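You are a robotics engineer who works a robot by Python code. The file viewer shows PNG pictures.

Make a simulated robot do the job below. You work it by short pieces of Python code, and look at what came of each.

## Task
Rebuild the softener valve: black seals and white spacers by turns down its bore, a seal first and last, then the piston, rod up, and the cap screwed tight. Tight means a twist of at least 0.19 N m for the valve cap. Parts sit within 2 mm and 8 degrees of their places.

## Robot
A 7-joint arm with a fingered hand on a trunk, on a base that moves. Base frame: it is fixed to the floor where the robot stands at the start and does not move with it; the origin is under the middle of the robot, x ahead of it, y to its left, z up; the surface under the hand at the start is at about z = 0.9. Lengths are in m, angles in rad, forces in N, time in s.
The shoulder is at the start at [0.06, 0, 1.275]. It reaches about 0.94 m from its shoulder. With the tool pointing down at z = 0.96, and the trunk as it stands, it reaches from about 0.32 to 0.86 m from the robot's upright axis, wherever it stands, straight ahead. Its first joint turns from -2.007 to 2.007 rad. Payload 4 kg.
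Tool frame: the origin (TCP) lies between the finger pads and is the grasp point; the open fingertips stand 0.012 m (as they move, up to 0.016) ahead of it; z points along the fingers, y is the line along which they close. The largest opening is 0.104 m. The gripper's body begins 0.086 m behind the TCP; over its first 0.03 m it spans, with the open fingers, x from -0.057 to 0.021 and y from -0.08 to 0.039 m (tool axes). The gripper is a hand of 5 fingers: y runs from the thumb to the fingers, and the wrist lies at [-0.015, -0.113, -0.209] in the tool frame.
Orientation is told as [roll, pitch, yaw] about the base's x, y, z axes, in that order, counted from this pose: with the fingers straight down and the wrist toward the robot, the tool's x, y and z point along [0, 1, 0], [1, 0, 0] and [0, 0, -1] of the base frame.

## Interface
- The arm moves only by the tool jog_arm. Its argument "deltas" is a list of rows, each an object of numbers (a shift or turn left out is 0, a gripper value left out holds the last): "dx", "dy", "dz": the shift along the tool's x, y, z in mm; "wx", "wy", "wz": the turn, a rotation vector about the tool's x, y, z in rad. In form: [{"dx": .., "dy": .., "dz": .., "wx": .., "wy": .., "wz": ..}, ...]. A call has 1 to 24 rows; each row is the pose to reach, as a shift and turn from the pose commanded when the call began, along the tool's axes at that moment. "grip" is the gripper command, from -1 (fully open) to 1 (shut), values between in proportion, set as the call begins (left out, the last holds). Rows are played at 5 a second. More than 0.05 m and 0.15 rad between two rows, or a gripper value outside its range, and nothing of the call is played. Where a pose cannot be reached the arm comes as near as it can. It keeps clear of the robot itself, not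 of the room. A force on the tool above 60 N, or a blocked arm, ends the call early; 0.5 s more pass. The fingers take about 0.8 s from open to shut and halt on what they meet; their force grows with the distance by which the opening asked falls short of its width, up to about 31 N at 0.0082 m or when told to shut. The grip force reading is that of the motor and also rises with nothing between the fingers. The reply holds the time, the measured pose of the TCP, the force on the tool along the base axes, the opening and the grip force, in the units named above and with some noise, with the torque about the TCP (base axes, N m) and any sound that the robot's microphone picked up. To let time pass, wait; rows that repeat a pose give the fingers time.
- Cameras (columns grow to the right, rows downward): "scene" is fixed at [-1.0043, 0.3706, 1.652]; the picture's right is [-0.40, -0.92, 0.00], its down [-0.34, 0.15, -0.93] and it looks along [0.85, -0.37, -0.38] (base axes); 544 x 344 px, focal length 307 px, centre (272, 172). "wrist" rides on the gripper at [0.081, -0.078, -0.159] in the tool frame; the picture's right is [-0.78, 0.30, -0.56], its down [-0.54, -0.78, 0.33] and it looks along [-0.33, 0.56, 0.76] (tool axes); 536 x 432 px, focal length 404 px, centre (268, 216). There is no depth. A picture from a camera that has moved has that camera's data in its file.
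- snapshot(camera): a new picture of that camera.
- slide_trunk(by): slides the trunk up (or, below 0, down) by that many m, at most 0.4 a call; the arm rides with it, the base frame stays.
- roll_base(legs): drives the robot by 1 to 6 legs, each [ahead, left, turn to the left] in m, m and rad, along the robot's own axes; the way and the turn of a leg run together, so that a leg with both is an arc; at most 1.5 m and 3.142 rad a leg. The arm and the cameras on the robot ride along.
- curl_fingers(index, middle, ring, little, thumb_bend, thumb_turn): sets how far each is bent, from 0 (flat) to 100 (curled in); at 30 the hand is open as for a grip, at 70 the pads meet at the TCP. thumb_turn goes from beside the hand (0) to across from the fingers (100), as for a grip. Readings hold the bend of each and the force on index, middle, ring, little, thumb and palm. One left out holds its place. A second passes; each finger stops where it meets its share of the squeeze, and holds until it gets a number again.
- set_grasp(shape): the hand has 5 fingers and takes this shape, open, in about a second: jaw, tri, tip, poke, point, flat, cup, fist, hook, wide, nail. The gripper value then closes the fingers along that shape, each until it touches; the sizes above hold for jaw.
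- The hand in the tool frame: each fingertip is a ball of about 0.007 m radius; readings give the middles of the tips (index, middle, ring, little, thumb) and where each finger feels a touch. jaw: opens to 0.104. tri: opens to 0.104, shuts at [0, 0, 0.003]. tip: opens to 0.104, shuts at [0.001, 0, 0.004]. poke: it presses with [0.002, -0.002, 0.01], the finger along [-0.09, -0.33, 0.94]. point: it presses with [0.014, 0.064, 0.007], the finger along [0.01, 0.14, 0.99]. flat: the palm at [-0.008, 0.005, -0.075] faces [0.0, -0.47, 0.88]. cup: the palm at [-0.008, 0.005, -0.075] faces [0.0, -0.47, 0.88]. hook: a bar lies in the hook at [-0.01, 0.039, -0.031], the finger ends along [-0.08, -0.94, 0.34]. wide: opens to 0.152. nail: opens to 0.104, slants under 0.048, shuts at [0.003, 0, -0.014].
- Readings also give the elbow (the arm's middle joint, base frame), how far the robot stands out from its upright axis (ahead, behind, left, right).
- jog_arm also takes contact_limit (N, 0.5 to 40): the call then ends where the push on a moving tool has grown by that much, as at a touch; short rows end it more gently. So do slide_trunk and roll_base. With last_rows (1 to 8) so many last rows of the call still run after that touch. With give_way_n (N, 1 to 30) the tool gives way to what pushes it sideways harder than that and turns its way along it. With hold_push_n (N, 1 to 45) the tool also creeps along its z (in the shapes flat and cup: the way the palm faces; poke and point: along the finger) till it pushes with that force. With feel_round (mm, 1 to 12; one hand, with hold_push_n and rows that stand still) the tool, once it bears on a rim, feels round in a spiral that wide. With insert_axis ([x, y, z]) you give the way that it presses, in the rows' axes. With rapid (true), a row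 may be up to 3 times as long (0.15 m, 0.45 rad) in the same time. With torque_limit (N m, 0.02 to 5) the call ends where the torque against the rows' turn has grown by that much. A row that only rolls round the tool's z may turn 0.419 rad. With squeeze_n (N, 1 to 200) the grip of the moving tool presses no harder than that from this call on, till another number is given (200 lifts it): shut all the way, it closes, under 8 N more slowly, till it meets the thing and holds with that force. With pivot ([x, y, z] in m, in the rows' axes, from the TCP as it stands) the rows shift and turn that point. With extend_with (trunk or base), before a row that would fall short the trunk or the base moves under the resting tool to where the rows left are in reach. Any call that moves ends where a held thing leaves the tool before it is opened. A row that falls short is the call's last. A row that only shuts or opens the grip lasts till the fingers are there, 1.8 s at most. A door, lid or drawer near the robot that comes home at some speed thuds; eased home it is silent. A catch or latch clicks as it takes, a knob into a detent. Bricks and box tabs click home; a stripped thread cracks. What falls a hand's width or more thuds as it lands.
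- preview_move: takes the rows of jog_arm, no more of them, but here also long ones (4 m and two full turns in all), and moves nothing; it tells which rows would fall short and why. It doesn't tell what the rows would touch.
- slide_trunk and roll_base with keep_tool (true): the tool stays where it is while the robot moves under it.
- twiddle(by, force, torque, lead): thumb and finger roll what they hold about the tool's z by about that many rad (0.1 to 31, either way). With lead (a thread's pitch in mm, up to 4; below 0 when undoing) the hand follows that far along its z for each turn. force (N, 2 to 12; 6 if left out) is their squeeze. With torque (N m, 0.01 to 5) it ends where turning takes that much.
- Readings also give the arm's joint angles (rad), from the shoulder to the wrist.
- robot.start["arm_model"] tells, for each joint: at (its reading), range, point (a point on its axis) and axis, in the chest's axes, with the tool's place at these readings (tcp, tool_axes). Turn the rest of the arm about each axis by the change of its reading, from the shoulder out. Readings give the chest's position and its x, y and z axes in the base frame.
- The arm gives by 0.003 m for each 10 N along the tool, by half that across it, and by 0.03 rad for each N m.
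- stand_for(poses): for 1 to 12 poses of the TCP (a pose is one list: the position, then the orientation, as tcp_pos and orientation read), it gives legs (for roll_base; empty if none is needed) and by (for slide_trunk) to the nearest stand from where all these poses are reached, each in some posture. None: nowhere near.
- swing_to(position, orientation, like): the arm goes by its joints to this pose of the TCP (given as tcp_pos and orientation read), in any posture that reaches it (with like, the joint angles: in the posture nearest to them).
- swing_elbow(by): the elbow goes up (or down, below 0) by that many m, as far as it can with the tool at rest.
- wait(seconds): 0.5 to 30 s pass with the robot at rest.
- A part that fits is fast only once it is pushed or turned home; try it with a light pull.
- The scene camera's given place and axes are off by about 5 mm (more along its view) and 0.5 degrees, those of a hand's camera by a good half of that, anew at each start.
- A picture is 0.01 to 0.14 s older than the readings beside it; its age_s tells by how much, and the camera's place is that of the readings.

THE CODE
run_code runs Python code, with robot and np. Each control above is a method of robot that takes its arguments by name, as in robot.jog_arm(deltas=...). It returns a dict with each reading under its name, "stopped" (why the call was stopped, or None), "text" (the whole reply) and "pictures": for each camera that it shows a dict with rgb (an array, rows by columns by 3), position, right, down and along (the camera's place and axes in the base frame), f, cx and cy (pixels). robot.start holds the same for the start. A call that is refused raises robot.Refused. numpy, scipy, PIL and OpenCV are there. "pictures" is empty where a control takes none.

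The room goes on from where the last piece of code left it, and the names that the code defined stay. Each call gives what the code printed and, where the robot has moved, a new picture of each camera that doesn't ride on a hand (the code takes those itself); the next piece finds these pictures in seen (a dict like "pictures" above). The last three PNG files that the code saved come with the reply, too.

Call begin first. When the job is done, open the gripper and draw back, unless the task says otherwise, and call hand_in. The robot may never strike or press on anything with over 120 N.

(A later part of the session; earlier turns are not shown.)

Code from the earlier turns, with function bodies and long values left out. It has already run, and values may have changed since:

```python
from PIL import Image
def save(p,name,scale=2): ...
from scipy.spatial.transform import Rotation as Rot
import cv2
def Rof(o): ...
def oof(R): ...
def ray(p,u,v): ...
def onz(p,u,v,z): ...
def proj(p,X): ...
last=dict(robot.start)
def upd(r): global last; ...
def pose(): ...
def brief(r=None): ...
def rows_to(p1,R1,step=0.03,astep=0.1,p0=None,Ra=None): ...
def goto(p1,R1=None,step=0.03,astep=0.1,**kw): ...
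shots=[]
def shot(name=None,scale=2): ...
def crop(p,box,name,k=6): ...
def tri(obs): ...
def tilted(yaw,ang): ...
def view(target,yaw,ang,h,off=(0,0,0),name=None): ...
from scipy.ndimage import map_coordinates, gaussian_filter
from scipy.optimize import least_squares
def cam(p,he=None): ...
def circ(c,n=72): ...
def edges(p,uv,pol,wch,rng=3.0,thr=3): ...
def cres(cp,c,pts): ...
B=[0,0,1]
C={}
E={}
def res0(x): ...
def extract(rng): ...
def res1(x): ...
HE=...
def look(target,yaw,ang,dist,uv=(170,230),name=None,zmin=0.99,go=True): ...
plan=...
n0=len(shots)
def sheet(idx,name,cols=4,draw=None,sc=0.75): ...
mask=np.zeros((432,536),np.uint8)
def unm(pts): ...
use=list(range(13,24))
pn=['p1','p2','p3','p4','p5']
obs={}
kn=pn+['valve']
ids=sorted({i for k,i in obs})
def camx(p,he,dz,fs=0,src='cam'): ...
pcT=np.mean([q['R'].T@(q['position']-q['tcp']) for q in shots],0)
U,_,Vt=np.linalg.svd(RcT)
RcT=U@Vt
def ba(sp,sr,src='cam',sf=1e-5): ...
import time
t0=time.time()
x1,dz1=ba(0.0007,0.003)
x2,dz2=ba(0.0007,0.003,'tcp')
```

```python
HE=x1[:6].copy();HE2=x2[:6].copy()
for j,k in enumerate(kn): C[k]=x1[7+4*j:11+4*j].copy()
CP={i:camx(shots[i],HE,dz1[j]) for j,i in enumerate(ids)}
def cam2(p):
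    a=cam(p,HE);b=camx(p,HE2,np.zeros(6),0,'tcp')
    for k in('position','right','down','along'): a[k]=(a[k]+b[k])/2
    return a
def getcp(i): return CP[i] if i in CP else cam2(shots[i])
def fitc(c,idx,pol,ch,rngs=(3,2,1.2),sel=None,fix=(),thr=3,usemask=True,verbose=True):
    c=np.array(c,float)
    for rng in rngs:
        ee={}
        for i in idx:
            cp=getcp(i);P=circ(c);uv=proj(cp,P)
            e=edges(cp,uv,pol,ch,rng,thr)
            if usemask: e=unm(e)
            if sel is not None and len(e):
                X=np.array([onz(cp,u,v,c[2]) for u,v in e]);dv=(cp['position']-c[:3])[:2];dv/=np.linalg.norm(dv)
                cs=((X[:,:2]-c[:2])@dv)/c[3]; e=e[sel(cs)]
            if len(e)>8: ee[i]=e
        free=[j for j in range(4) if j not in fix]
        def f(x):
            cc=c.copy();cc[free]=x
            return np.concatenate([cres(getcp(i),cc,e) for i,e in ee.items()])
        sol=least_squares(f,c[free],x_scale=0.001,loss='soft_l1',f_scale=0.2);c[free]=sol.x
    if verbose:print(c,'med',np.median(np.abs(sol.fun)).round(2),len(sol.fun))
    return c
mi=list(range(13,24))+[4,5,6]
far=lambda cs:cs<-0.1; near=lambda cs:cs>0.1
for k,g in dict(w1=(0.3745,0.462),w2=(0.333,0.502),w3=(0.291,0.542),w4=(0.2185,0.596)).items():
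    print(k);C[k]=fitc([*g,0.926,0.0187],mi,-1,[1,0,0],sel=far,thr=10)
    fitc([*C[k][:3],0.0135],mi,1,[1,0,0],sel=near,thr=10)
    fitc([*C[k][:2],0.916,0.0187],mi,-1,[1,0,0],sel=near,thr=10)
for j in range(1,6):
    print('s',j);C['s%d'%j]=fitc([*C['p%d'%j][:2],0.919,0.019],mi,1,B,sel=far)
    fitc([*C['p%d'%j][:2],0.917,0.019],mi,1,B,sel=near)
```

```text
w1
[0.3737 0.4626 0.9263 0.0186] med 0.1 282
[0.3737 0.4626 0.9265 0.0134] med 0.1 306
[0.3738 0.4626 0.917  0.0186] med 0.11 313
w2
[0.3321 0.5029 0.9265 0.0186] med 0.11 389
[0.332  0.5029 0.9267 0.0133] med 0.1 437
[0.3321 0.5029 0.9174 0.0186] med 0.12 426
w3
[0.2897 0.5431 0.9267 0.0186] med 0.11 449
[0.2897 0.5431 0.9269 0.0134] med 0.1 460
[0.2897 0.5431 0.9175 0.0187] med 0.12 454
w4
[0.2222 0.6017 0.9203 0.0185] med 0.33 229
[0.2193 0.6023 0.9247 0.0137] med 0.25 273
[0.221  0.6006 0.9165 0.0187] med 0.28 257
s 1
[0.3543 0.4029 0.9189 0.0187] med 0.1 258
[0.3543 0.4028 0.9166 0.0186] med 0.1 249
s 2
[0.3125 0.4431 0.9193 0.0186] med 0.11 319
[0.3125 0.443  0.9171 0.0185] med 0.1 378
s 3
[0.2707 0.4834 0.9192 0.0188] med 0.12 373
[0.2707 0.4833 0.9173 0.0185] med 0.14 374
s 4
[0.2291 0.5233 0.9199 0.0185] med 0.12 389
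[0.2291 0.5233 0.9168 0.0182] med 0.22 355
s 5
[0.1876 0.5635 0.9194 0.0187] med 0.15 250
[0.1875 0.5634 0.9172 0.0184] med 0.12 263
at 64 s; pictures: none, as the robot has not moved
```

```python
def circ3(c,n=72):
    a=np.linspace(0,2*np.pi,n,endpoint=False);Rr=Rot.from_rotvec([c[4],c[5],0]).as_matrix()
    return c[:3]+np.stack([c[3]*np.cos(a),c[3]*np.sin(a),0*a],1)@Rr.T
def cres3(cp,c,pts):
    nrm=Rot.from_rotvec([c[4],c[5],0]).apply([0,0,1])
    d=cp['along']+np.outer((pts[:,0]-cp['cx'])/cp['f'],cp['right'])+np.outer((pts[:,1]-cp['cy'])/cp['f'],cp['down'])
    t=((c[:3]-cp['position'])@nrm)/(d@nrm); X=cp['position']+d*t[:,None]
    return (np.linalg.norm(X-c[:3],axis=1)-c[3])*cp['f']/t
def fitring(c,cps,ro=0.0186,ri=0.0134,rngs=(3,2,1.5,1.2),pol=-1,ch=[1,0,0],thr=10,fix=(),um=True):
    c=np.array(c,float) # x y z rx ry
    for rng in rngs:
        ee=[]
        for cp in cps:
            for r_,pl,sg in((ro,pol,-1),(ri,-pol,1)):
                cc=np.r_[c[:3],r_,c[3:]];P=circ3(cc);uv=proj(cp,P);e=edges(cp,uv,pl,ch,rng,thr)
                if um:e=unm(e)
                if len(e)<5:continue
                nrm=Rot.from_rotvec([c[3],c[4],0]).apply([0,0,1]);dv=cp['position']-c[:3];dv-=nrm*(dv@nrm);dv/=np.linalg.norm(dv)
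                j=np.argmin(np.linalg.norm(e[:,None]-uv[None],axis=2),1);cs=((P[j]-c[:3])@dv)/r_
                e=e[cs*sg>0.05]
                if len(e)>4:ee.append((cp,r_,e))
        free=[j for j in range(5) if j not in fix]
        def f(x):
            q=c.copy();q[free]=x
            return np.concatenate([cres3(cp,np.r_[q[:3],r_,q[3:]],e) for cp,r_,e in ee])
        sol=least_squares(f,c[free],x_scale=np.array([.001,.001,.001,.05,.05])[free],loss='soft_l1',f_scale=.2);c[free]=sol.x
    print(c,np.median(np.abs(sol.fun)).round(2),len(sol.fun));return c
W4=fitring([0.220,0.601,0.9235,0,0],[getcp(i) for i in (3,4,16,17,18,19,20,21,22,23)])
# mat corners and empty post
X,e=tri([(getcp(4),400/2,317/2),(getcp(3),386/2,379/2),(getcp(2),35/2,193/2)]);print('mat corner',X,e)
X,e=tri([(getcp(5),605/2,501/2),(getcp(6),455/2,436/2),(getcp(2),512/2,553/2)]);print('mat corner',X,e)
pe=fitc([0.248,0.583,0.92,0.0105],[4,20,22,23,17,16],-1,B,sel=near,thr=1)
pe2=fitc([*pe[:2],0.916,0.0155],[4,20,22,23,17,16],-1,B,sel=near,thr=1)
def over(cp,cs,center,half=45,k=8):
    c=proj(cp,center);x0,y0=int(c[0]-half),int(c[1]-half)
    im=np.array(Image.fromarray(cp['rgb']).crop((x0,y0,x0+2*half,y0+2*half)).resize((2*half*k,2*half*k),Image.BICUBIC))
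    for cc in cs:
        P=circ3(cc) if len(cc)==6 else circ(cc)
        for q in (proj(cp,P)-[x0,y0])*k: cv2.circle(im,(int(q[0]),int(q[1])),1,(255,0,0),-1)
    return im
ims=[over(getcp(i),[np.r_[W4[:3],0.0186,W4[3:]],pe,pe2],W4[:3]*.6+pe[:3]*.4,k=5) for i in(4,17,19,21,22,23)]
Image.fromarray(np.vstack([np.hstack(ims[:3]),np.hstack(ims[3:])])).save('a.png')
```

```text
[ 0.2205  0.6019  0.9227 -0.151  -0.2009] 0.11 678
mat corner [0.2288 0.6472 0.9083] [array([ 0.4, -0. ]), array([-0.3, -0. ]), array([0., 0.])]
mat corner [0.4374 0.4475 0.9067] [array([ 0.2, -0.1]), array([-0.3,  0.2]), array([ 0.1, -0.1])]
[0.2483 0.5847 0.9193 0.0103] med 0.1 194
[0.2482 0.5846 0.9165 0.0153] med 0.13 177
at 64 s; pictures: a.png
```

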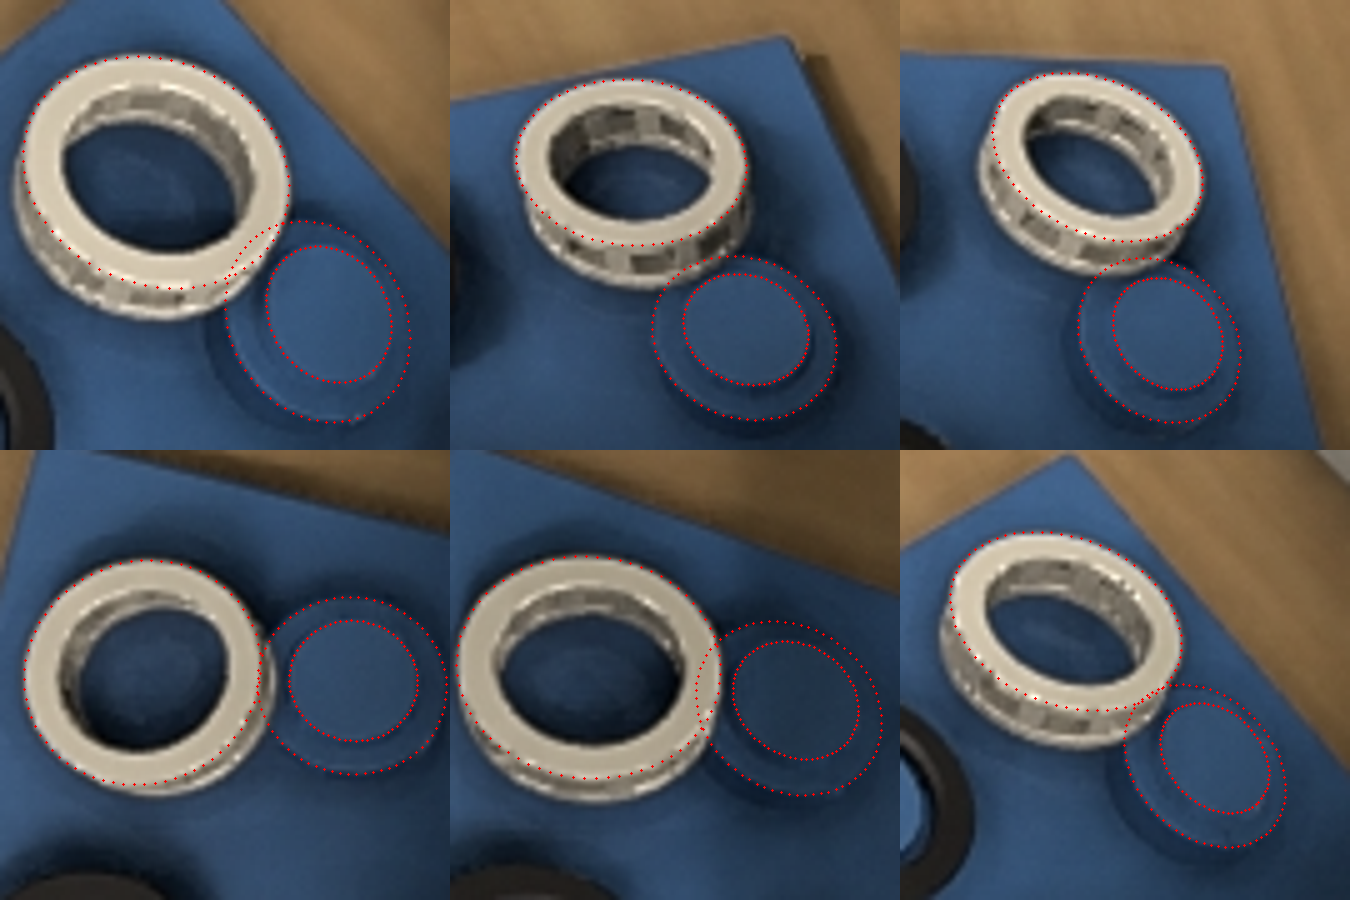

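```python
Vc=C['valve']
def radial(i,z,c,rr=np.arange(0.008,0.032,0.0002)):
    cp=getcp(i);g=cp['rgb'].astype(float)@np.array([.5,.5,0]);o=[]
    for r_ in rr:
        uv=proj(cp,circ([c[0],c[1],z,r_],180));o.append(map_coordinates(g,[uv[:,1]-.5,uv[:,0]-.5],order=1).mean())
    return rr,np.array(o)
import matplotlib;matplotlib.use('Agg');import matplotlib.pyplot as plt
plt.figure(figsize=(10,5))
for i in (10,11,12):
    rr,o=radial(i,Vc[2],Vc);plt.plot(rr*1000,o,label=str(i))
plt.grid();plt.xticks(range(8,33));plt.legend();plt.savefig('b.png')
def bright(im,g=0.6): return (255*(im/255.)**g).astype(np.uint8)
ims=[bright(over(getcp(i),[Vc],Vc[:3]-[0,0,0.01],half=55,k=5)) for i in(8,9,10,11,12,1)]
Image.fromarray(np.vstack([np.hstack(ims[:3]),np.hstack(ims[3:])])).save('a.png')
for n,ob in dict(rod=[(1,259,594),(7,331,515),(2,831,831)],caphole=[(1,391,589),(7,477,546)],ptop=[(1,238,608),(7,297,541)],stand=[(1,207,622),(7,250,570)]).items():
    print(n,*tri([(getcp(i),u/2,v/2) for i,u,v in ob]))
```

```text
Traceback (most recent call last):
  File "code18", line 8, in <module>
    import matplotlib;matplotlib.use('Agg');import matplotlib.pyplot as plt
    ^^^^^^^^^^^^^^^^^
ModuleNotFoundError: No module named 'matplotlib'
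at 64 s; pictures: none, as the robot has not moved
```

```python
oo=[radial(i,Vc[2],Vc)[1] for i in (10,11)];rr=np.arange(0.008,0.032,0.0002)
print(' '.join('%.1f:%d/%d'%(rr[j]*1000,oo[0][j],oo[1][j]) for j in range(0,len(rr),2)))
def bright(im,g=0.6): return (255*(im/255.)**g).astype(np.uint8)
ims=[bright(over(getcp(i),[Vc],Vc[:3]-[0,0,0.01],half=55,k=5)) for i in(8,9,10,11,12,1)]
Image.fromarray(np.vstack([np.hstack(ims[:3]),np.hstack(ims[3:])])).save('a.png')
for n,ob in dict(rod=[(1,259,594),(7,331,515),(2,831,831)],caphole=[(1,391,589),(7,477,546)],ptop=[(1,238,608),(7,297,541)],stand=[(1,207,622),(7,250,570)]).items():
    print(n,*tri([(getcp(i),u/2,v/2) for i,u,v in ob]))
```

```text
8.0:34/33 8.4:34/33 8.8:34/33 9.2:34/32 9.6:34/33 10.0:34/32 10.4:33/31 10.8:31/30 11.2:28/29 11.6:26/27 12.0:24/26 12.4:25/25 12.8:25/25 13.2:25/26 13.6:26/26 14.0:26/26 14.4:27/26 14.8:28/26 15.2:30/28 15.6:33/31 16.0:36/34 16.4:39/38 16.8:42/40 17.2:44/43 17.6:47/45 18.0:49/47 18.4:50/48 18.8:48/46 19.2:47/46 19.6:54/53 20.0:76/76 20.4:92/94 20.8:93/96 21.2:92/95 21.6:91/95 22.0:92/95 22.4:91/94 22.8:86/87 23.2:80/80 23.6:73/75 24.0:68/72 24.4:67/71 24.8:69/72 25.2:70/73 25.6:71/74 26.0:73/77 26.4:77/82 26.8:79/85 27.2:80/85 27.6:80/85 28.0:80/85 28.4:80/85 28.8:80/85 29.2:81/85 29.6:81/86 30.0:82/87 30.4:84/88 30.8:86/91 31.2:86/91 31.6:86/89
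rod [0.5175 0.279  0.9984] [array([-0.1,  0.6]), array([0.2, 0.6]), array([ 0.1, -0.9])]
caphole [0.6047 0.2357 0.9149] [array([-0.1, -0.1]), array([0.1, 0.1])]
ptop [0.5177 0.2788 0.9664] [array([0.1, 0. ]), array([-0.1, -0. ])]
stand [0.5205 0.2803 0.9051] [array([0.3, 0.1]), array([-0.4, -0.2])]
at 64 s; pictures: a.png
```

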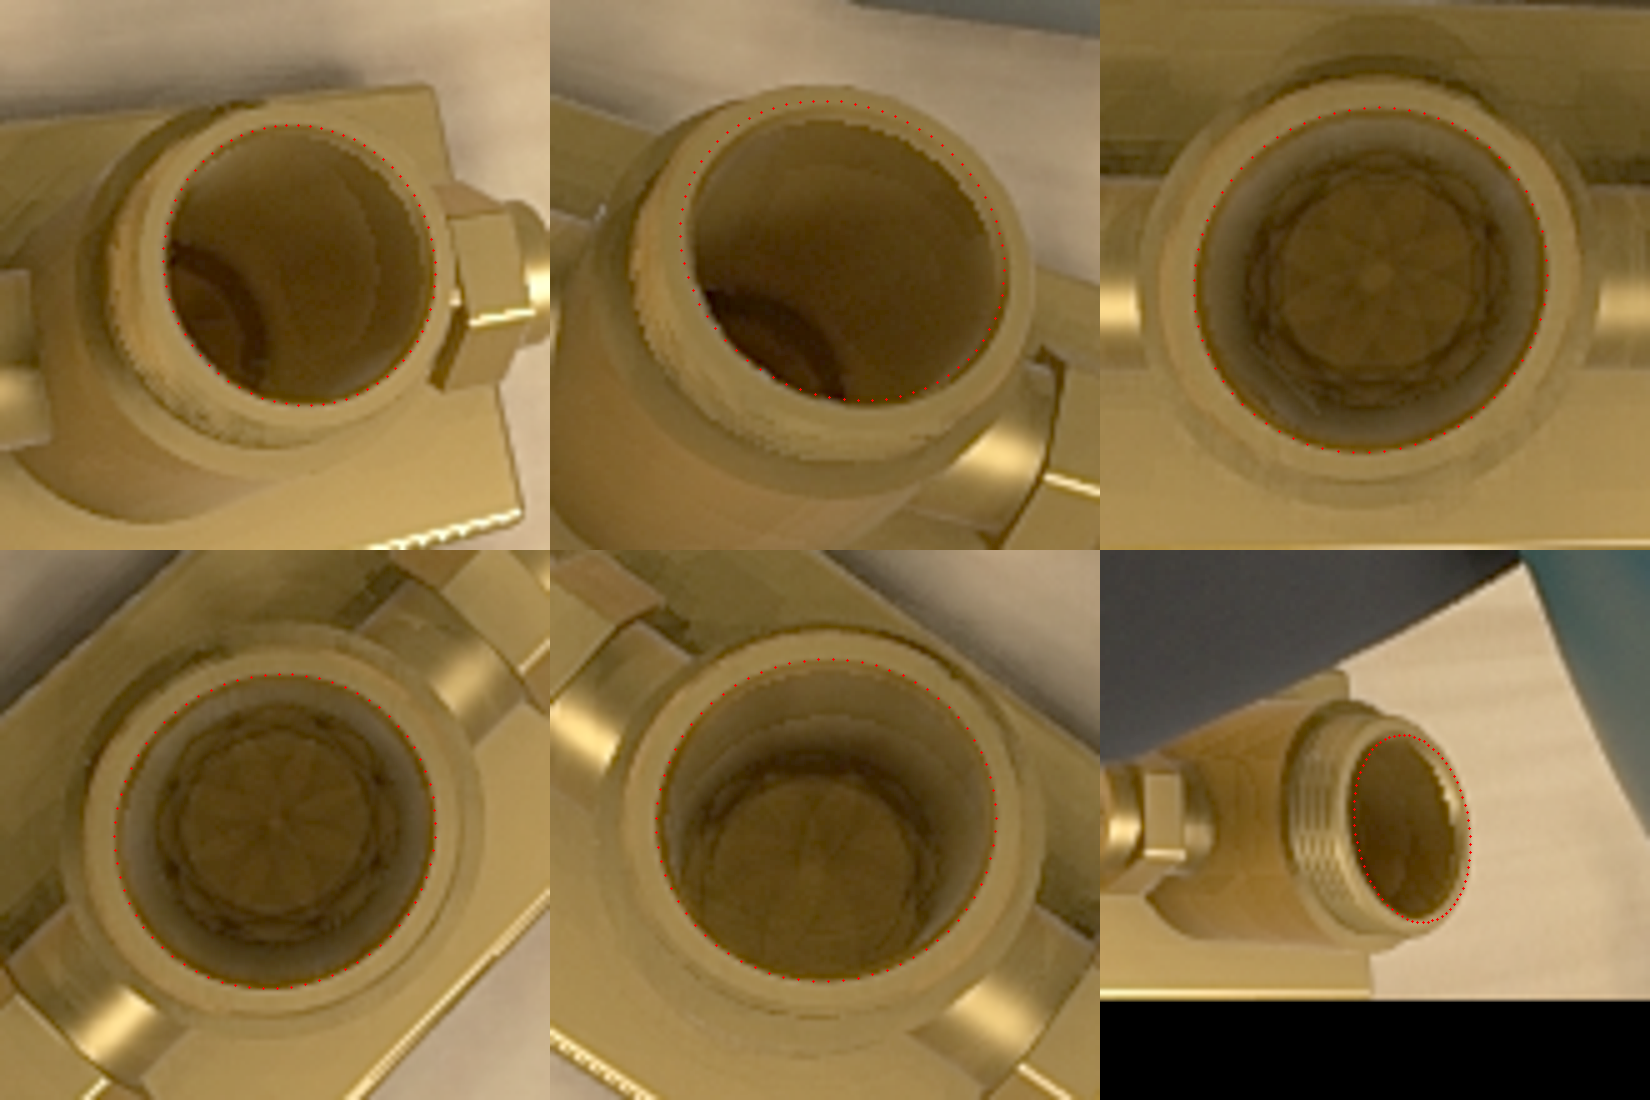

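```python
goto([0.30,0.42,1.06],Rof([0,0,0.9]))
r=upd(robot.swing_elbow(by=0.4));print(r['text'])
for sh in('tip','tri','nail'):
    r=upd(robot.set_grasp(shape=sh))
    for g in(-1,0,0.15,0.3,0.45):
        r=upd(robot.jog_arm(deltas=[{}],grip=g));print(sh,g,r['width'],r['bend'],r['fingertips'])
        if g==0.3: shot()
sheet(range(len(shots)-3,len(shots)),'a.png',3,sc=1)
```

```text
clock: 68.3
tcp_pos: [0.2999, 0.4179, 1.0627]
orientation: [0.0, -0.003, 0.899]
wrist_force: [-0.7, 0.5, -0.1]
moment: [0.0, 0.01, 0.02]
width: 0.1037
grasp_force: 0.0
shape: jaw
bend: [30.0, 30.0, 30.0, 30.0, 30.0, 97.0]
finger forces: [0.1, 0.0, 0.0, 0.0, 0.0, 0.1]
fingertips: [[0.006, 0.0584, 0.0039], [-0.0108, 0.0595, 0.0032], [-0.0273, 0.0583, -0.0007], [-0.0433, 0.0567, -0.0188], [-0.0001, -0.0584, 0.0018]]
joint angles: [-0.93, 0.572, 0.147, 2.046, 0.916, -0.199, -0.831]
elbow: [0.1712, 0.1523, 1.575]
out of reach, approached as far as the arm can: row 1
trunk travel left (down, up): [-0.86, 0.13]
robot x, y, heading: [0.0003, 0.0018, -0.003]
stands out: [0.379, 0.276, 0.479, 0.276]
chest position: [0.0011, 0.0016, 1.2796]
chest axes: [[1.0, 0.0, -0.0008], [0.0, 1.0, -0.0019], [0.0008, 0.0019, 1.0]]
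tip -1 0.1039 [30.0, 93.0, 94.0, 96.0, 30.0, 97.0] [[0.0007, 0.0577, 0.0019], [-0.009, -0.0039, -0.047], [-0.0251, -0.0082, -0.054], [-0.0369, -0.0075, -0.0618], [-0.0014, -0.0602, 0.0021]]
tip 0 0.0503 [50.0, 93.0, 95.0, 96.0, 51.0, 100.0] [[0.0, 0.0315, 0.0043], [-0.009, -0.0039, -0.047], [-0.0246, -0.0075, -0.0558], [-0.0359, -0.0088, -0.0609], [-0.0007, -0.0337, 0.0032]]
tip 0.15 0.0433 [53.0, 93.0, 95.0, 96.0, 53.0, 100.0] [[0.0001, 0.0291, 0.004], [-0.009, -0.0039, -0.047], [-0.0246, -0.0075, -0.0558], [-0.0354, -0.0083, -0.0618], [0.0002, -0.0298, 0.0029]]
tip 0.3 0.0331 [56.0, 93.0, 95.0, 96.0, 57.0, 100.0] [[-0.0003, 0.0253, 0.0036], [-0.009, -0.0039, -0.047], [-0.0246, -0.0075, -0.0558], [-0.0357, -0.008, -0.0616], [0.0002, -0.0264, 0.004]]
shot 24
tip 0.45 0.0266 [62.0, 94.0, 96.0, 97.0, 60.0, 100.0] [[0.0019, 0.018, 0.0034], [-0.0088, -0.0038, -0.0481], [-0.0253, -0.0072, -0.0564], [-0.0371, -0.0079, -0.0621], [-0.0005, -0.0169, 0.0019]]
tri -1 0.1015 [31.0, 30.0, 95.0, 96.0, 30.0, 97.0] [[0.0085, 0.0591, 0.0029], [-0.0091, 0.0589, 0.0037], [-0.0243, -0.0066, -0.0551], [-0.0371, -0.0079, -0.0621], [-0.0004, -0.0601, 0.0015]]
tri 0 0.051 [50.0, 50.0, 95.0, 96.0, 51.0, 100.0] [[0.0088, 0.0325, 0.0039], [-0.0096, 0.0331, 0.0037], [-0.0243, -0.0066, -0.0551], [-0.0355, -0.0078, -0.0622], [0.0005, -0.0338, 0.0029]]
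tri 0.15 0.0443 [53.0, 53.0, 95.0, 96.0, 53.0, 100.0] [[0.0092, 0.0296, 0.0043], [-0.0085, 0.0282, 0.0031], [-0.0243, -0.0066, -0.0551], [-0.0363, -0.0086, -0.0609], [-0.0007, -0.0291, 0.0036]]
tri 0.3 0.035 [57.0, 57.0, 95.0, 96.0, 58.0, 100.0] [[0.0092, 0.0249, 0.004], [-0.0094, 0.0253, 0.0023], [-0.0243, -0.0066, -0.0551], [-0.0359, -0.0076, -0.0625], [-0.0013, -0.0243, 0.0024]]
shot 25
tri 0.45 0.0257 [60.0, 60.0, 95.0, 96.0, 61.0, 100.0] [[0.0095, 0.0187, 0.0043], [-0.0087, 0.0197, 0.0041], [-0.0248, -0.0076, -0.0558], [-0.0359, -0.0076, -0.0625], [0.0004, -0.0192, 0.0027]]
nail -1 0.095 [32.0, 93.0, 95.0, 96.0, 33.0, 97.0] [[-0.0006, 0.0535, 0.0044], [-0.0086, -0.0046, -0.0464], [-0.0249, -0.0067, -0.0543], [-0.0378, -0.0077, -0.0611], [-0.0004, -0.0602, 0.0012]]
nail 0 0.0531 [62.0, 94.0, 96.0, 97.0, 37.0, 100.0] [[0.0006, 0.0274, -0.0124], [-0.0097, -0.0042, -0.0474], [-0.0251, -0.0072, -0.0568], [-0.0361, -0.0084, -0.0629], [-0.0002, -0.0296, -0.0091]]
nail 0.15 0.0435 [62.0, 93.0, 95.0, 96.0, 40.0, 100.0] [[0.0008, 0.0291, -0.0137], [-0.0084, -0.0043, -0.0474], [-0.0243, -0.007, -0.0548], [-0.0358, -0.0077, -0.0621], [0.0008, -0.0296, -0.0156]]
nail 0.3 0.0368 [67.0, 93.0, 95.0, 96.0, 46.0, 100.0] [[0.0019, 0.0246, -0.0142], [-0.0084, -0.0043, -0.0474], [-0.0243, -0.007, -0.0548], [-0.0372, -0.008, -0.0613], [0.0005, -0.0263, -0.0151]]
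shot 26
nail 0.45 0.0277 [71.0, 93.0, 95.0, 96.0, 50.0, 100.0] [[0.0022, 0.0215, -0.0145], [-0.0095, -0.004, -0.0483], [-0.0243, -0.007, -0.0548], [-0.0362, -0.0077, -0.062], [0.0016, -0.0207, -0.0148]]
at 86 s; pictures: scene, a.png
```

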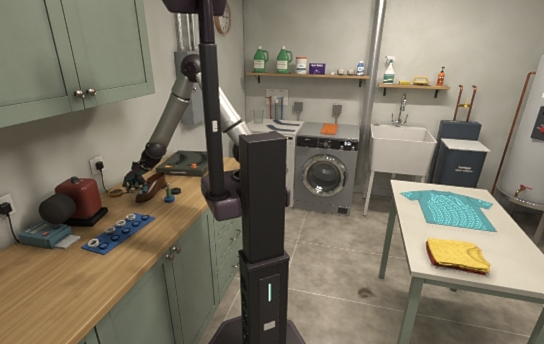

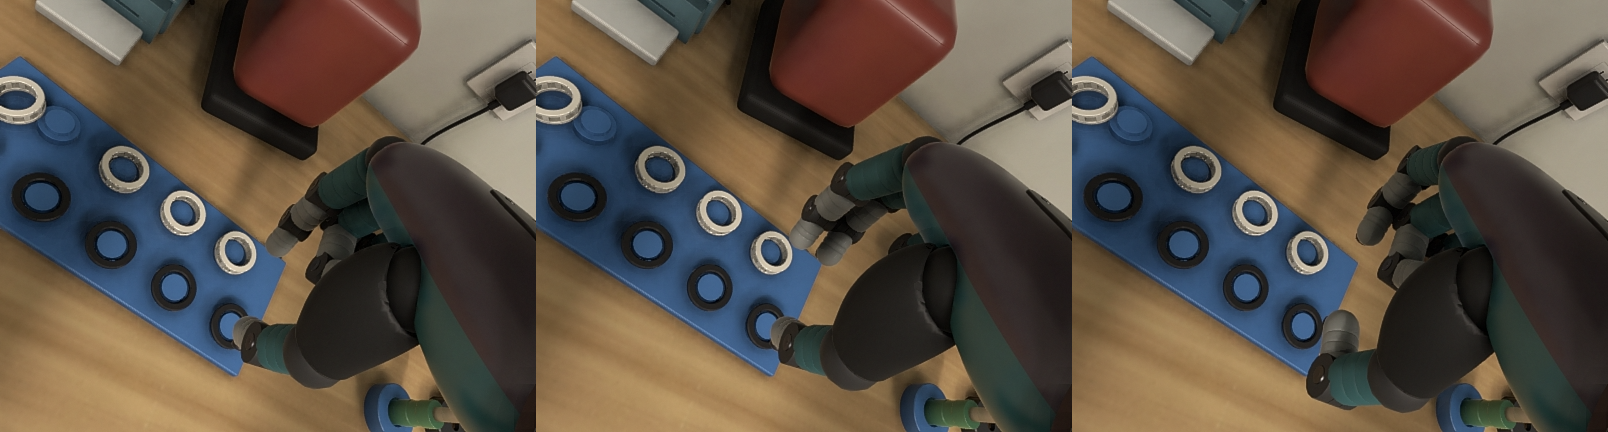

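```python
ims=[]
for i in (24,25,26):
    ims.append(bright(np.array(Image.fromarray(shots[i]['rgb']).crop((210,160,350,410)).resize((560,1000),Image.BICUBIC)),0.7))
Image.fromarray(np.hstack(ims)).save('a.png')
```

```text
at 86 s; pictures: a.png
```

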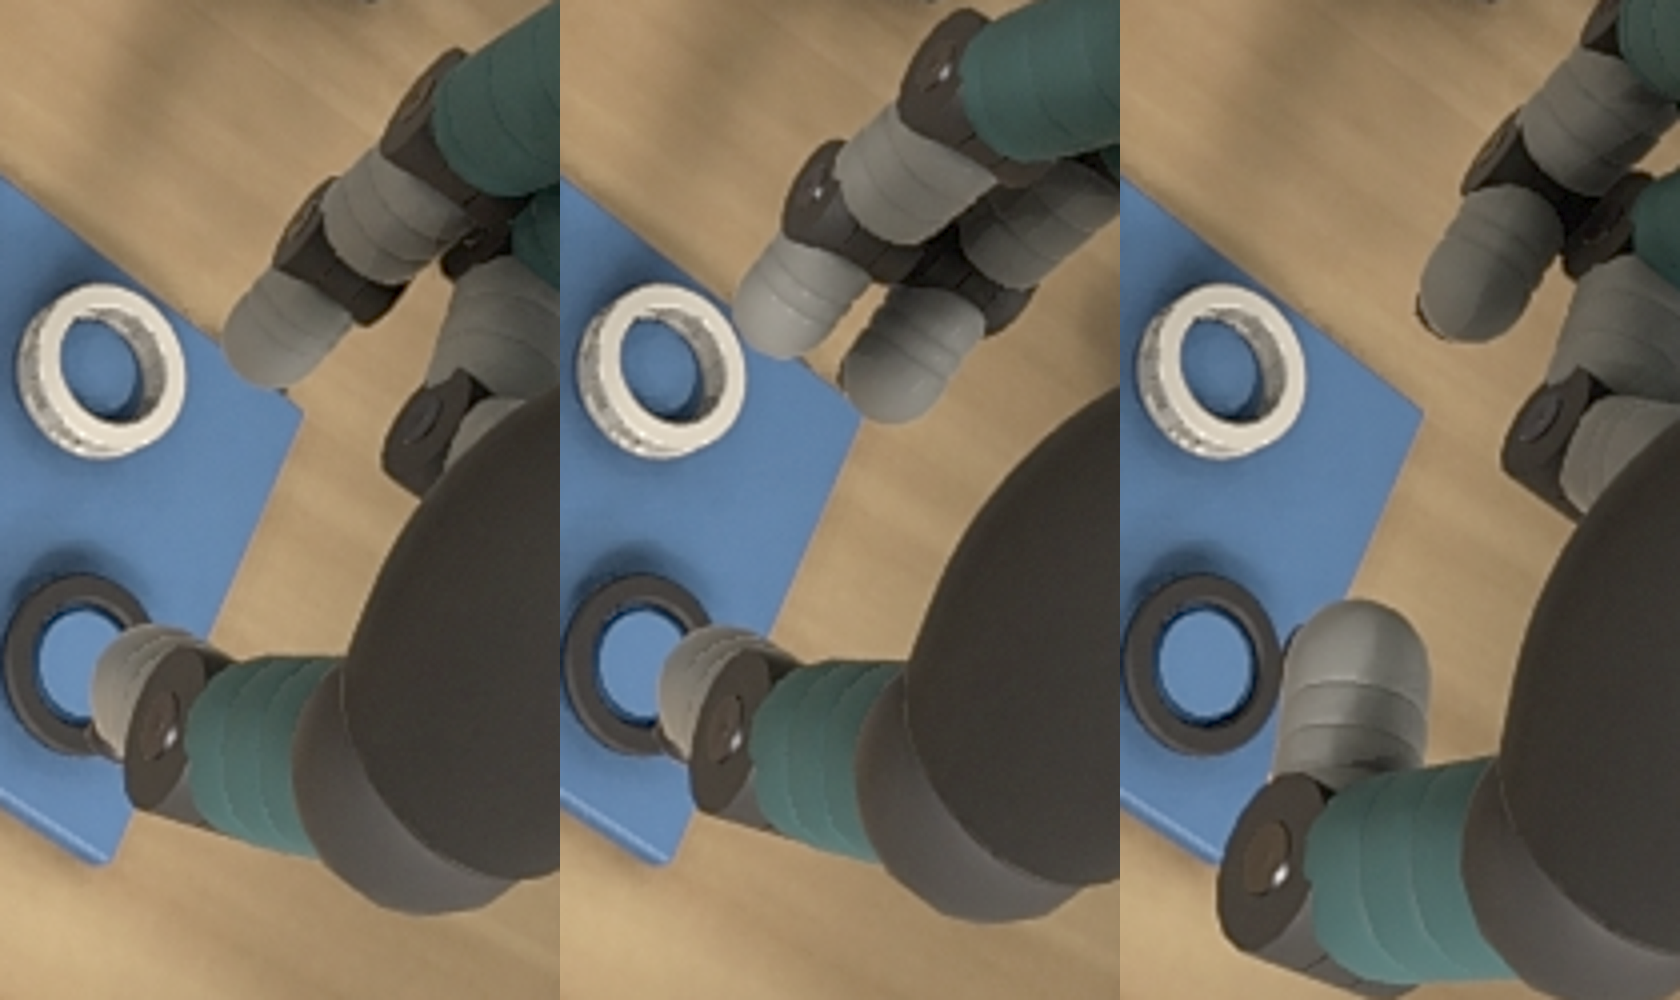

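```python
upd(robot.set_grasp(shape='jaw'))
goto([0.42,0.32,1.12],Rof([0,0,0.7]))
PC=np.array([0.555,0.26,0.95]);n1=len(shots)
for a in[(PC,1.1,0,0.33),(PC,0.5,0,0.33),(PC,-0.1,0,0.33)]: look(*a,uv=(190,210),zmin=1.05)
look(PC,0.5,-0.1,0.36,uv=(260,100),zmin=1.03)
goto([0.60,0.08,1.12],Rof([0,0,0.3]))
n2=len(shots)
for a,uv in[((Vc[:3],0.7,0,0.27),(200,240)),((Vc[:3],0.2,0,0.27),(230,260)),((Vc[:3],-0.3,0,0.27),(230,260)),((Vc[:3],-0.8,0,0.27),(230,260)),((Vc[:3],-0.8,0.2,0.28),(130,290)),((Vc[:3],-0.2,0,0.29),(70,300)),((Vc[:3],0.3,0,0.29),(230,130))]:
    look(*a,uv=uv,zmin=1.03)
print(last['joint angles'])
sheet(range(n1,len(shots)),'a.png')
```

```text
t 91.2 pos [0.5334, 0.1709, 1.0722] ori [0.001, 0.002, 1.1] F [0.4, 1.0, 0.2] M [0.0, -0.04, 0.0] w 0.0944 gf 0.0 ff [0.0, 0.0, 0.0, 0.0, 0.0, 0.0] stop None
shot 27
t 93.8 pos [0.492, 0.1976, 1.0707] ori [-0.001, -0.003, 0.503] F [-0.1, 0.6, -0.5] M [-0.01, -0.01, -0.01] w 0.0944 gf 0.0 ff [0.0, 0.0, 0.0, 0.0, 0.0, 0.0] stop None
shot 28
t 96.4 pos [0.4663, 0.2444, 1.0713] ori [0.001, 0.002, -0.102] F [0.3, -0.1, 1.3] M [-0.02, 0.01, 0.0] w 0.0944 gf 0.2 ff [0.1, 0.1, 0.0, 0.1, 0.1, 0.0] stop None
shot 29
Traceback (most recent call last):
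  File "code22", line 6, in <module>
    look(PC,0.5,-0.1,0.36,uv=(260,100),zmin=1.03)
    ~~~~^^^^^^^^^^^^^^^^^^^^^^^^^^^^^^^^^^^^^^^^^
  File "code12", line 10, in look
    assert pt[2]>zmin,pt
           ^^^^^^^^^^
AssertionError: [0.3934 0.1484 1.0096]
at 97 s; pictures: scene
```

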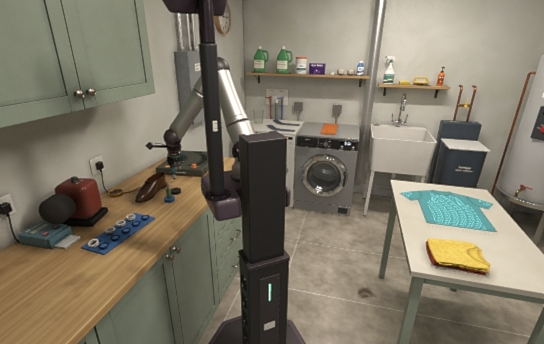

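```python
look(PC,0.5,-0.1,0.36,uv=(260,100),zmin=1.0)
goto([0.45,0.12,1.10],Rof([0,0,0.4]));goto([0.60,0.0,1.10],Rof([0,0,0.3]))
n2=len(shots)
vp=[((Vc[:3],0.7,0,0.27),(200,240)),((Vc[:3],0.2,0,0.27),(230,260)),((Vc[:3],-0.3,0,0.27),(230,260)),((Vc[:3],-0.8,0,0.27),(230,260)),((Vc[:3],-0.8,0.2,0.28),(130,290)),((Vc[:3],-0.2,0,0.29),(70,300)),((Vc[:3],0.3,0,0.32),(230,130))]
for a,uv in vp: look(*a,uv=uv,go=False)
for a,uv in vp: look(*a,uv=uv,zmin=1.025)
print(last['joint angles'])
sheet(range(n1,len(shots)),'a.png')
```

```text
t 101.1 pos [0.3937, 0.149, 1.0088] ori [-0.051, -0.09, 0.502] F [0.7, -0.8, 0.0] M [0.02, 0.0, -0.01] w 0.0944 gf 0.0 ff [0.1, 0.1, 0.0, 0.0, 0.0, 0.0] stop None
shot 30
[ 0.6775 -0.0428  1.0592] 0.39001759617479625 [0.  0.  0.7]
[ 0.6589 -0.004   1.0538] 0.40866168179216505 [0.  0.  0.2]
[0.662  0.0159 1.0538] 0.42615216494248653 [ 0.   0.  -0.3]
[0.6743 0.0319 1.0538] 0.44630188728005854 [ 0.   0.  -0.8]
[ 0.6749 -0.0437  1.0857] 0.38771331435828044 [ 0.1026  0.172  -0.7912]
[ 0.7005 -0.0662  1.1091] 0.3862098164774152 [ 0.   0.  -0.2]
[ 0.5778 -0.0746  1.0582] 0.3029960681895582 [0.  0.  0.3]
t 107.4 pos [0.676, -0.0436, 1.0584] ori [0.001, -0.003, 0.701] F [-0.1, 0.2, 0.4] M [0.0, 0.0, 0.0] w 0.0944 gf 0.0 ff [0.0, 0.0, 0.0, 0.0, 0.0, 0.0] stop None
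shot 31
t 110.1 pos [0.6615, -0.003, 1.0551] ori [0.002, 0.003, 0.201] F [-0.5, 0.1, 0.0] M [0.03, 0.02, 0.0] w 0.0944 gf 0.1 ff [0.1, 0.1, 0.1, 0.0, 0.0, 0.1] stop None
shot 32
t 112.8 pos [0.6612, 0.017, 1.0542] ori [-0.003, -0.007, -0.301] F [-0.1, -0.7, -0.2] M [0.02, 0.02, 0.01] w 0.0944 gf 0.0 ff [0.0, 0.0, 0.0, 0.1, 0.1, 0.1] stop None
shot 33
t 115.2 pos [0.6751, 0.0317, 1.053] ori [0.0, 0.007, -0.801] F [-0.8, -0.3, 1.0] M [-0.02, -0.01, 0.01] w 0.0944 gf 0.0 ff [0.0, 0.1, 0.0, 0.0, 0.0, 0.0] stop None
shot 34
t 117.9 pos [0.6753, -0.0448, 1.0854] ori [0.104, 0.166, -0.785] F [1.4, 0.8, -0.5] M [0.01, 0.01, 0.02] w 0.0944 gf 0.0 ff [0.0, 0.1, 0.1, 0.1, 0.0, 0.0] stop None
shot 35
t 120.7 pos [0.7011, -0.0688, 1.1111] ori [0.0, 0.006, -0.202] F [-0.6, -0.6, -0.9] M [0.03, -0.01, 0.03] w 0.0944 gf 0.0 ff [0.0, 0.0, 0.0, 0.1, 0.1, 0.0] stop None
shot 36
t 123.8 pos [0.5775, -0.0733, 1.0572] ori [-0.005, 0.002, 0.299] F [-0.4, 0.3, -0.5] M [0.0, 0.0, -0.01] w 0.0944 gf 0.1 ff [0.1, 0.0, 0.1, 0.0, 0.0, 0.1] stop None
shot 37
[0.635, 0.738, 0.45, 1.826, 0.698, 0.133, -1.346]
at 124 s; pictures: scene, a.png
```

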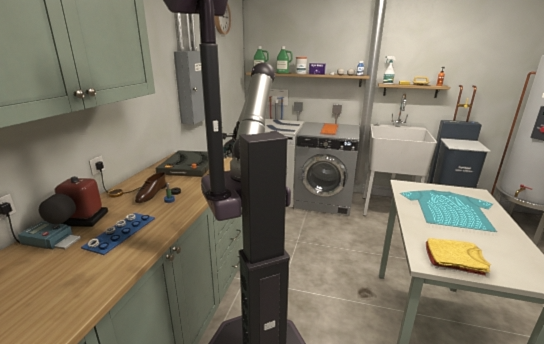

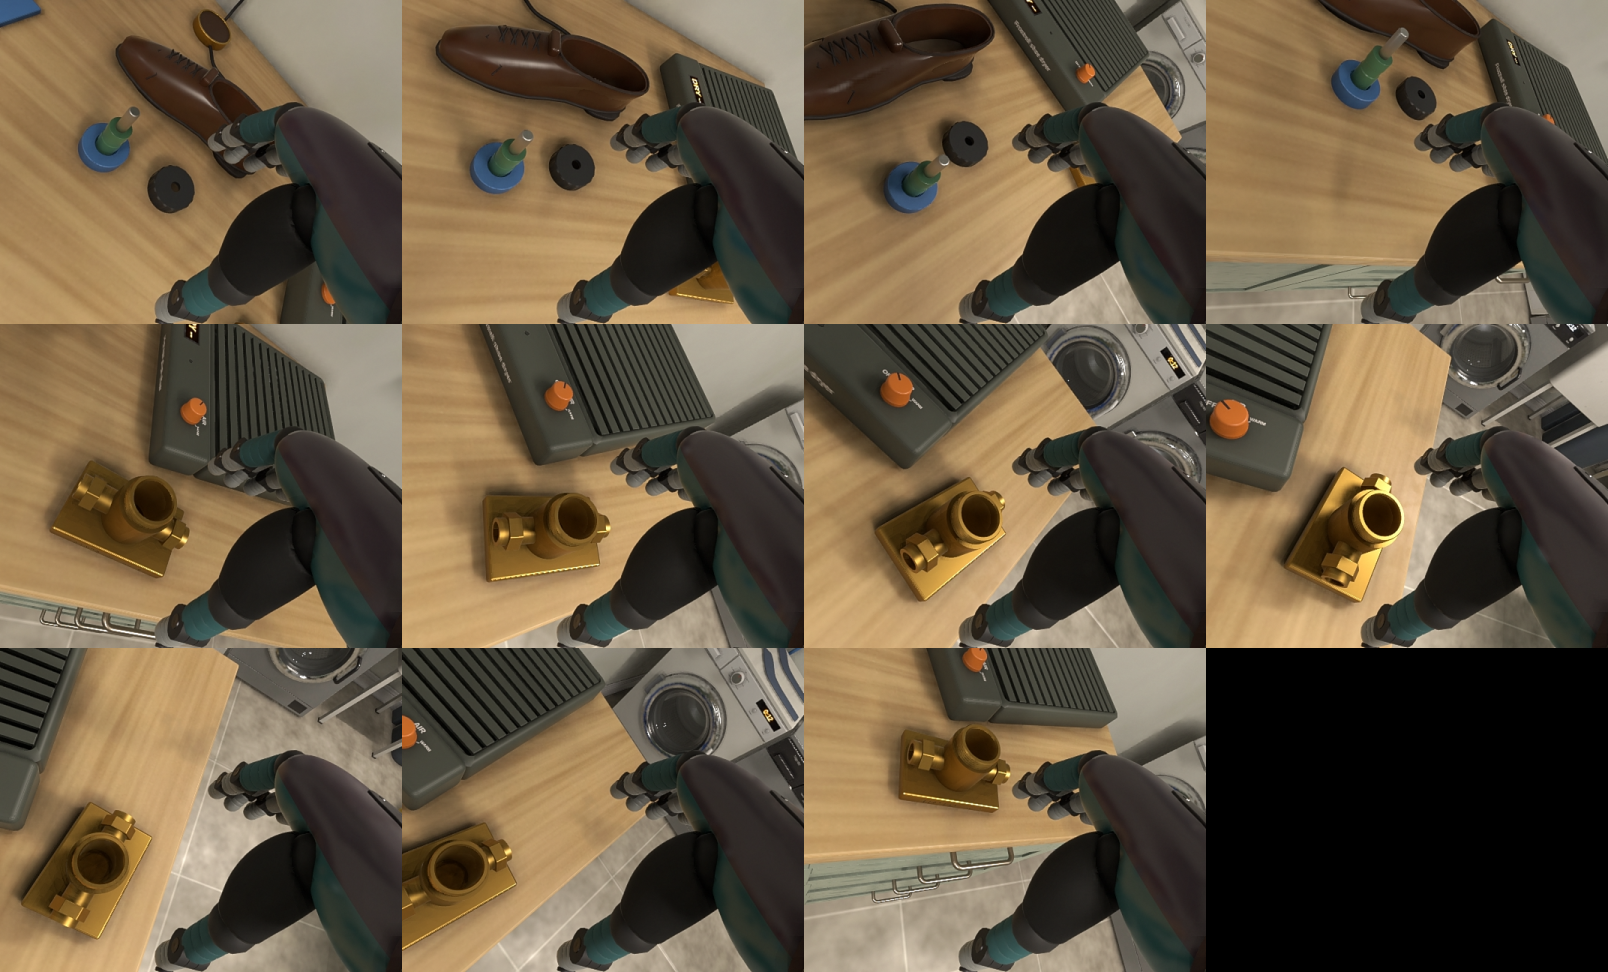

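```python
RG=[.6,.4,0]
def mouth2d(cp,c,rngs=(5,3,1.5,1.2),sel=None,um=True):
    c=np.array(c,float)
    for rng in rngs:
        P=circ(c,120);uv=proj(cp,P);e=edges(cp,uv,1,RG,rng,3)
        if um:e=unm(e)
        f=lambda x:cres(cp,np.r_[x[:2],c[2],x[2]],e)
        sol=least_squares(f,c[[0,1,3]],x_scale=.001,loss='cauchy',f_scale=.3);c[[0,1,3]]=sol.x
    return c,e,np.median(np.abs(sol.fun))
vi=[0,8,9,10,11,12]+list(range(n2,len(shots)));ob=[];EV={}
for i in vi:
    cp=cam2(shots[i]);c,e,m=mouth2d(cp,[0.6995,0,0.984,0.0198]);EV[i]=e
    print(i,c,round(m,2),len(e),(cp['position']-c[:3])[:2]/(cp['position'][2]-c[2]));ob.append((cp,*proj(cp,c[:3])))
print(tri(ob))
ims=[]
for i in vi[6:]+[9]:
    cp=cam2(shots[i]);c,e,m=mouth2d(cp,[0.6995,0,0.984,0.0198]);ims.append(bright(over(cp,[c],c[:3],half=50,k=4)))
Image.fromarray(np.vstack([np.hstack(ims[:4]),np.hstack(ims[4:])])).save('a.png')
```

```text
0 [ 0.6998 -0.0007  0.984   0.0199] 0.1 98 [-0.4718  0.2057]
8 [ 0.7001 -0.0002  0.984   0.02  ] 0.1 120 [-0.4106  0.198 ]
9 [ 0.6993 -0.0013  0.984   0.0189] 0.2 84 [-0.472  -0.1819]
10 [0.7003 0.0001 0.984  0.02  ] 0.09 120 [0.0137 0.0001]
11 [ 0.6992 -0.0002  0.984   0.0201] 0.09 120 [0.024  0.0021]
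12 [ 0.6993 -0.0004  0.984   0.0201] 0.1 120 [-0.0606 -0.1164]
31 [ 0.6994 -0.0001  0.984   0.02  ] 0.11 102 [-0.5929 -0.14  ]
32 [ 0.7002 -0.0005  0.984   0.02  ] 0.11 107 [-0.584  0.272]
33 [ 0.7001 -0.0007  0.984   0.02  ] 0.1 120 [-0.4036  0.5325]
34 [0.6995 0.0006 0.984  0.0198] 0.11 120 [-0.093   0.6426]
35 [0.7    0.0009 0.984  0.0201] 0.09 120 [-0.0558  0.1406]
36 [ 0.7003 -0.0004  0.984   0.0201] 0.09 120 [-0.216   0.1072]
37 [ 0.6998 -0.0006  0.984   0.02  ] 0.11 92 [-0.9651 -0.0682]
(array([ 0.6999, -0.0003,  0.9838]), [array([-0.4, -0.2]), array([-0.2,  0.4]), array([-0.2, -1.5]), array([-0.1,  0.9]), array([ 0.2, -1.1]), array([ 1. , -0.3]), array([0.5, 0.1]), array([-0.7,  0.3]), array([-0.7,  0.3]), array([ 0.7, -0.7]), array([ 1.8, -0.3]), array([-0.5,  0.6]), array([-0.3, -0.2])])
at 124 s; pictures: a.png
```

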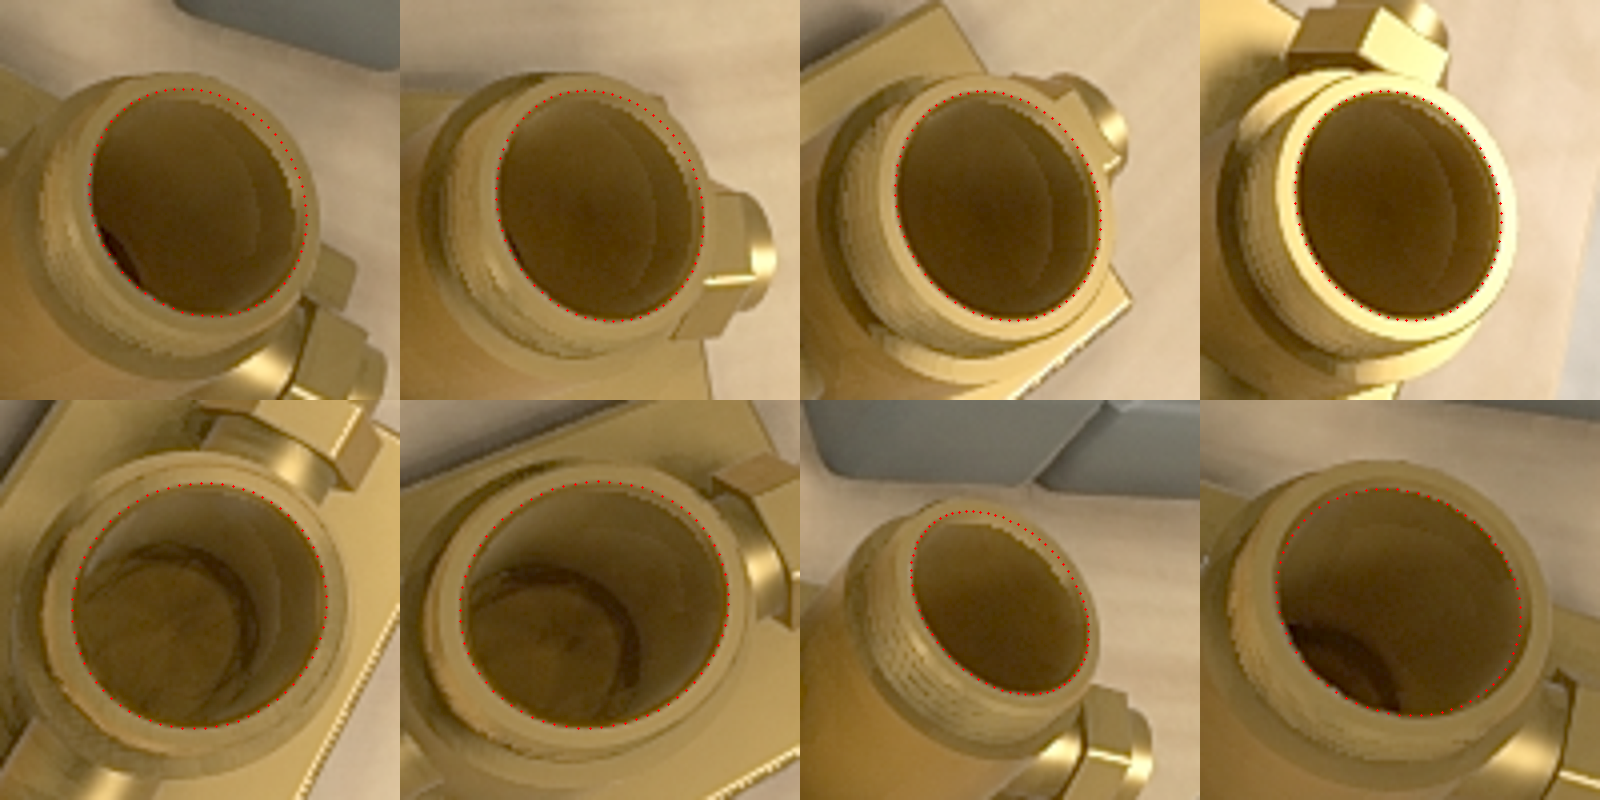

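```python
VM=np.array([0.6999,-0.0002,0.984,0.020])
def jog(d=(0,0,0),w=(0,0,0),n=1,hold=0,**kw):
    # d (m), w (rad) in base axes, relative to the commanded pose
    R=pose()[1];dt=R.T@np.array(d,float)*1000;wt=R.T@np.array(w,float)
    rows=[dict(dx=dt[0]*k/n,dy=dt[1]*k/n,dz=dt[2]*k/n,wx=wt[0]*k/n,wy=wt[1]*k/n,wz=wt[2]*k/n) for k in range(1,n+1)]
    rows+=[rows[-1]]*hold
    r=upd(robot.jog_arm(deltas=rows,**kw))
    if r['stopped']:print('STOPPED',r['stopped'])
    return r
# true camera pose in the tool frame (mean of both fits)
_p=dict(shots[-1],tcp=np.zeros(3),R=np.eye(3),position=pcT,right=RcT[:,0],down=RcT[:,1],along=RcT[:,2])
CT=cam2(_p);print({k:v for k,v in CT.items() if k!='rgb'})
def camT_(p): return dict(CT,rgb=p['rgb'])
def est(p):
    cp=cam2(p);Rw=np.stack([cp['right'],cp['down'],cp['along']],1)@np.stack([CT['right'],CT['down'],CT['along']],1).T
    U,_,Vt=np.linalg.svd(Rw);Rw=U@Vt
    return cp['position']-Rw@CT['position'],Rw
def still(name=None):
    upd(robot.wait(seconds=0.5));return shot(name)
YAW=0.80
goto([0.50,0.08,1.10],Rof([0,0,0.5]));goto([0.38,0.36,1.08],Rof([0,0,YAW]))
upd(robot.set_grasp(shape='tri'));jog(grip=0.0)
Rg=Rof([0,0,YAW]);tg=np.r_[C['s1'][:2],0.945]-Rg@[0,0.001,0]
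goto(tg+[0,0,0.02],Rg);goto(tg,Rg,step=0.01);p=still('a.png');brief();print(est(p)[0],last['joint angles'],last['fingertips'])
```

```text
{'position': array([ 0.084 , -0.0818, -0.1607]), 'right': array([-0.7784,  0.2991, -0.5519]), 'down': array([-0.5318, -0.7814,  0.3266]), 'along': array([-0.3336,  0.5477,  0.7673]), 'f': 403.9, 'cx': 268.0, 'cy': 216.0}
shot 38
t 136.6 pos [0.3552, 0.4019, 0.945] ori [0.002, 0.003, 0.806] F [0.7, 0.3, 0.5] M [0.01, 0.02, 0.0] w 0.0507 gf 0.1 ff [0.0, 0.0, 0.1, 0.1, 0.0, 0.1] stop None
[0.3544 0.402  0.9455] [-0.417, 1.063, 0.614, 1.923, 0.737, -0.586, -1.025] [[0.0078, 0.0334, 0.0042], [-0.0091, 0.0331, 0.0031], [-0.0255, -0.0077, -0.0542], [-0.0372, -0.0086, -0.0607], [0.0004, -0.0333, 0.0029]]
at 137 s; pictures: scene, a.png
```

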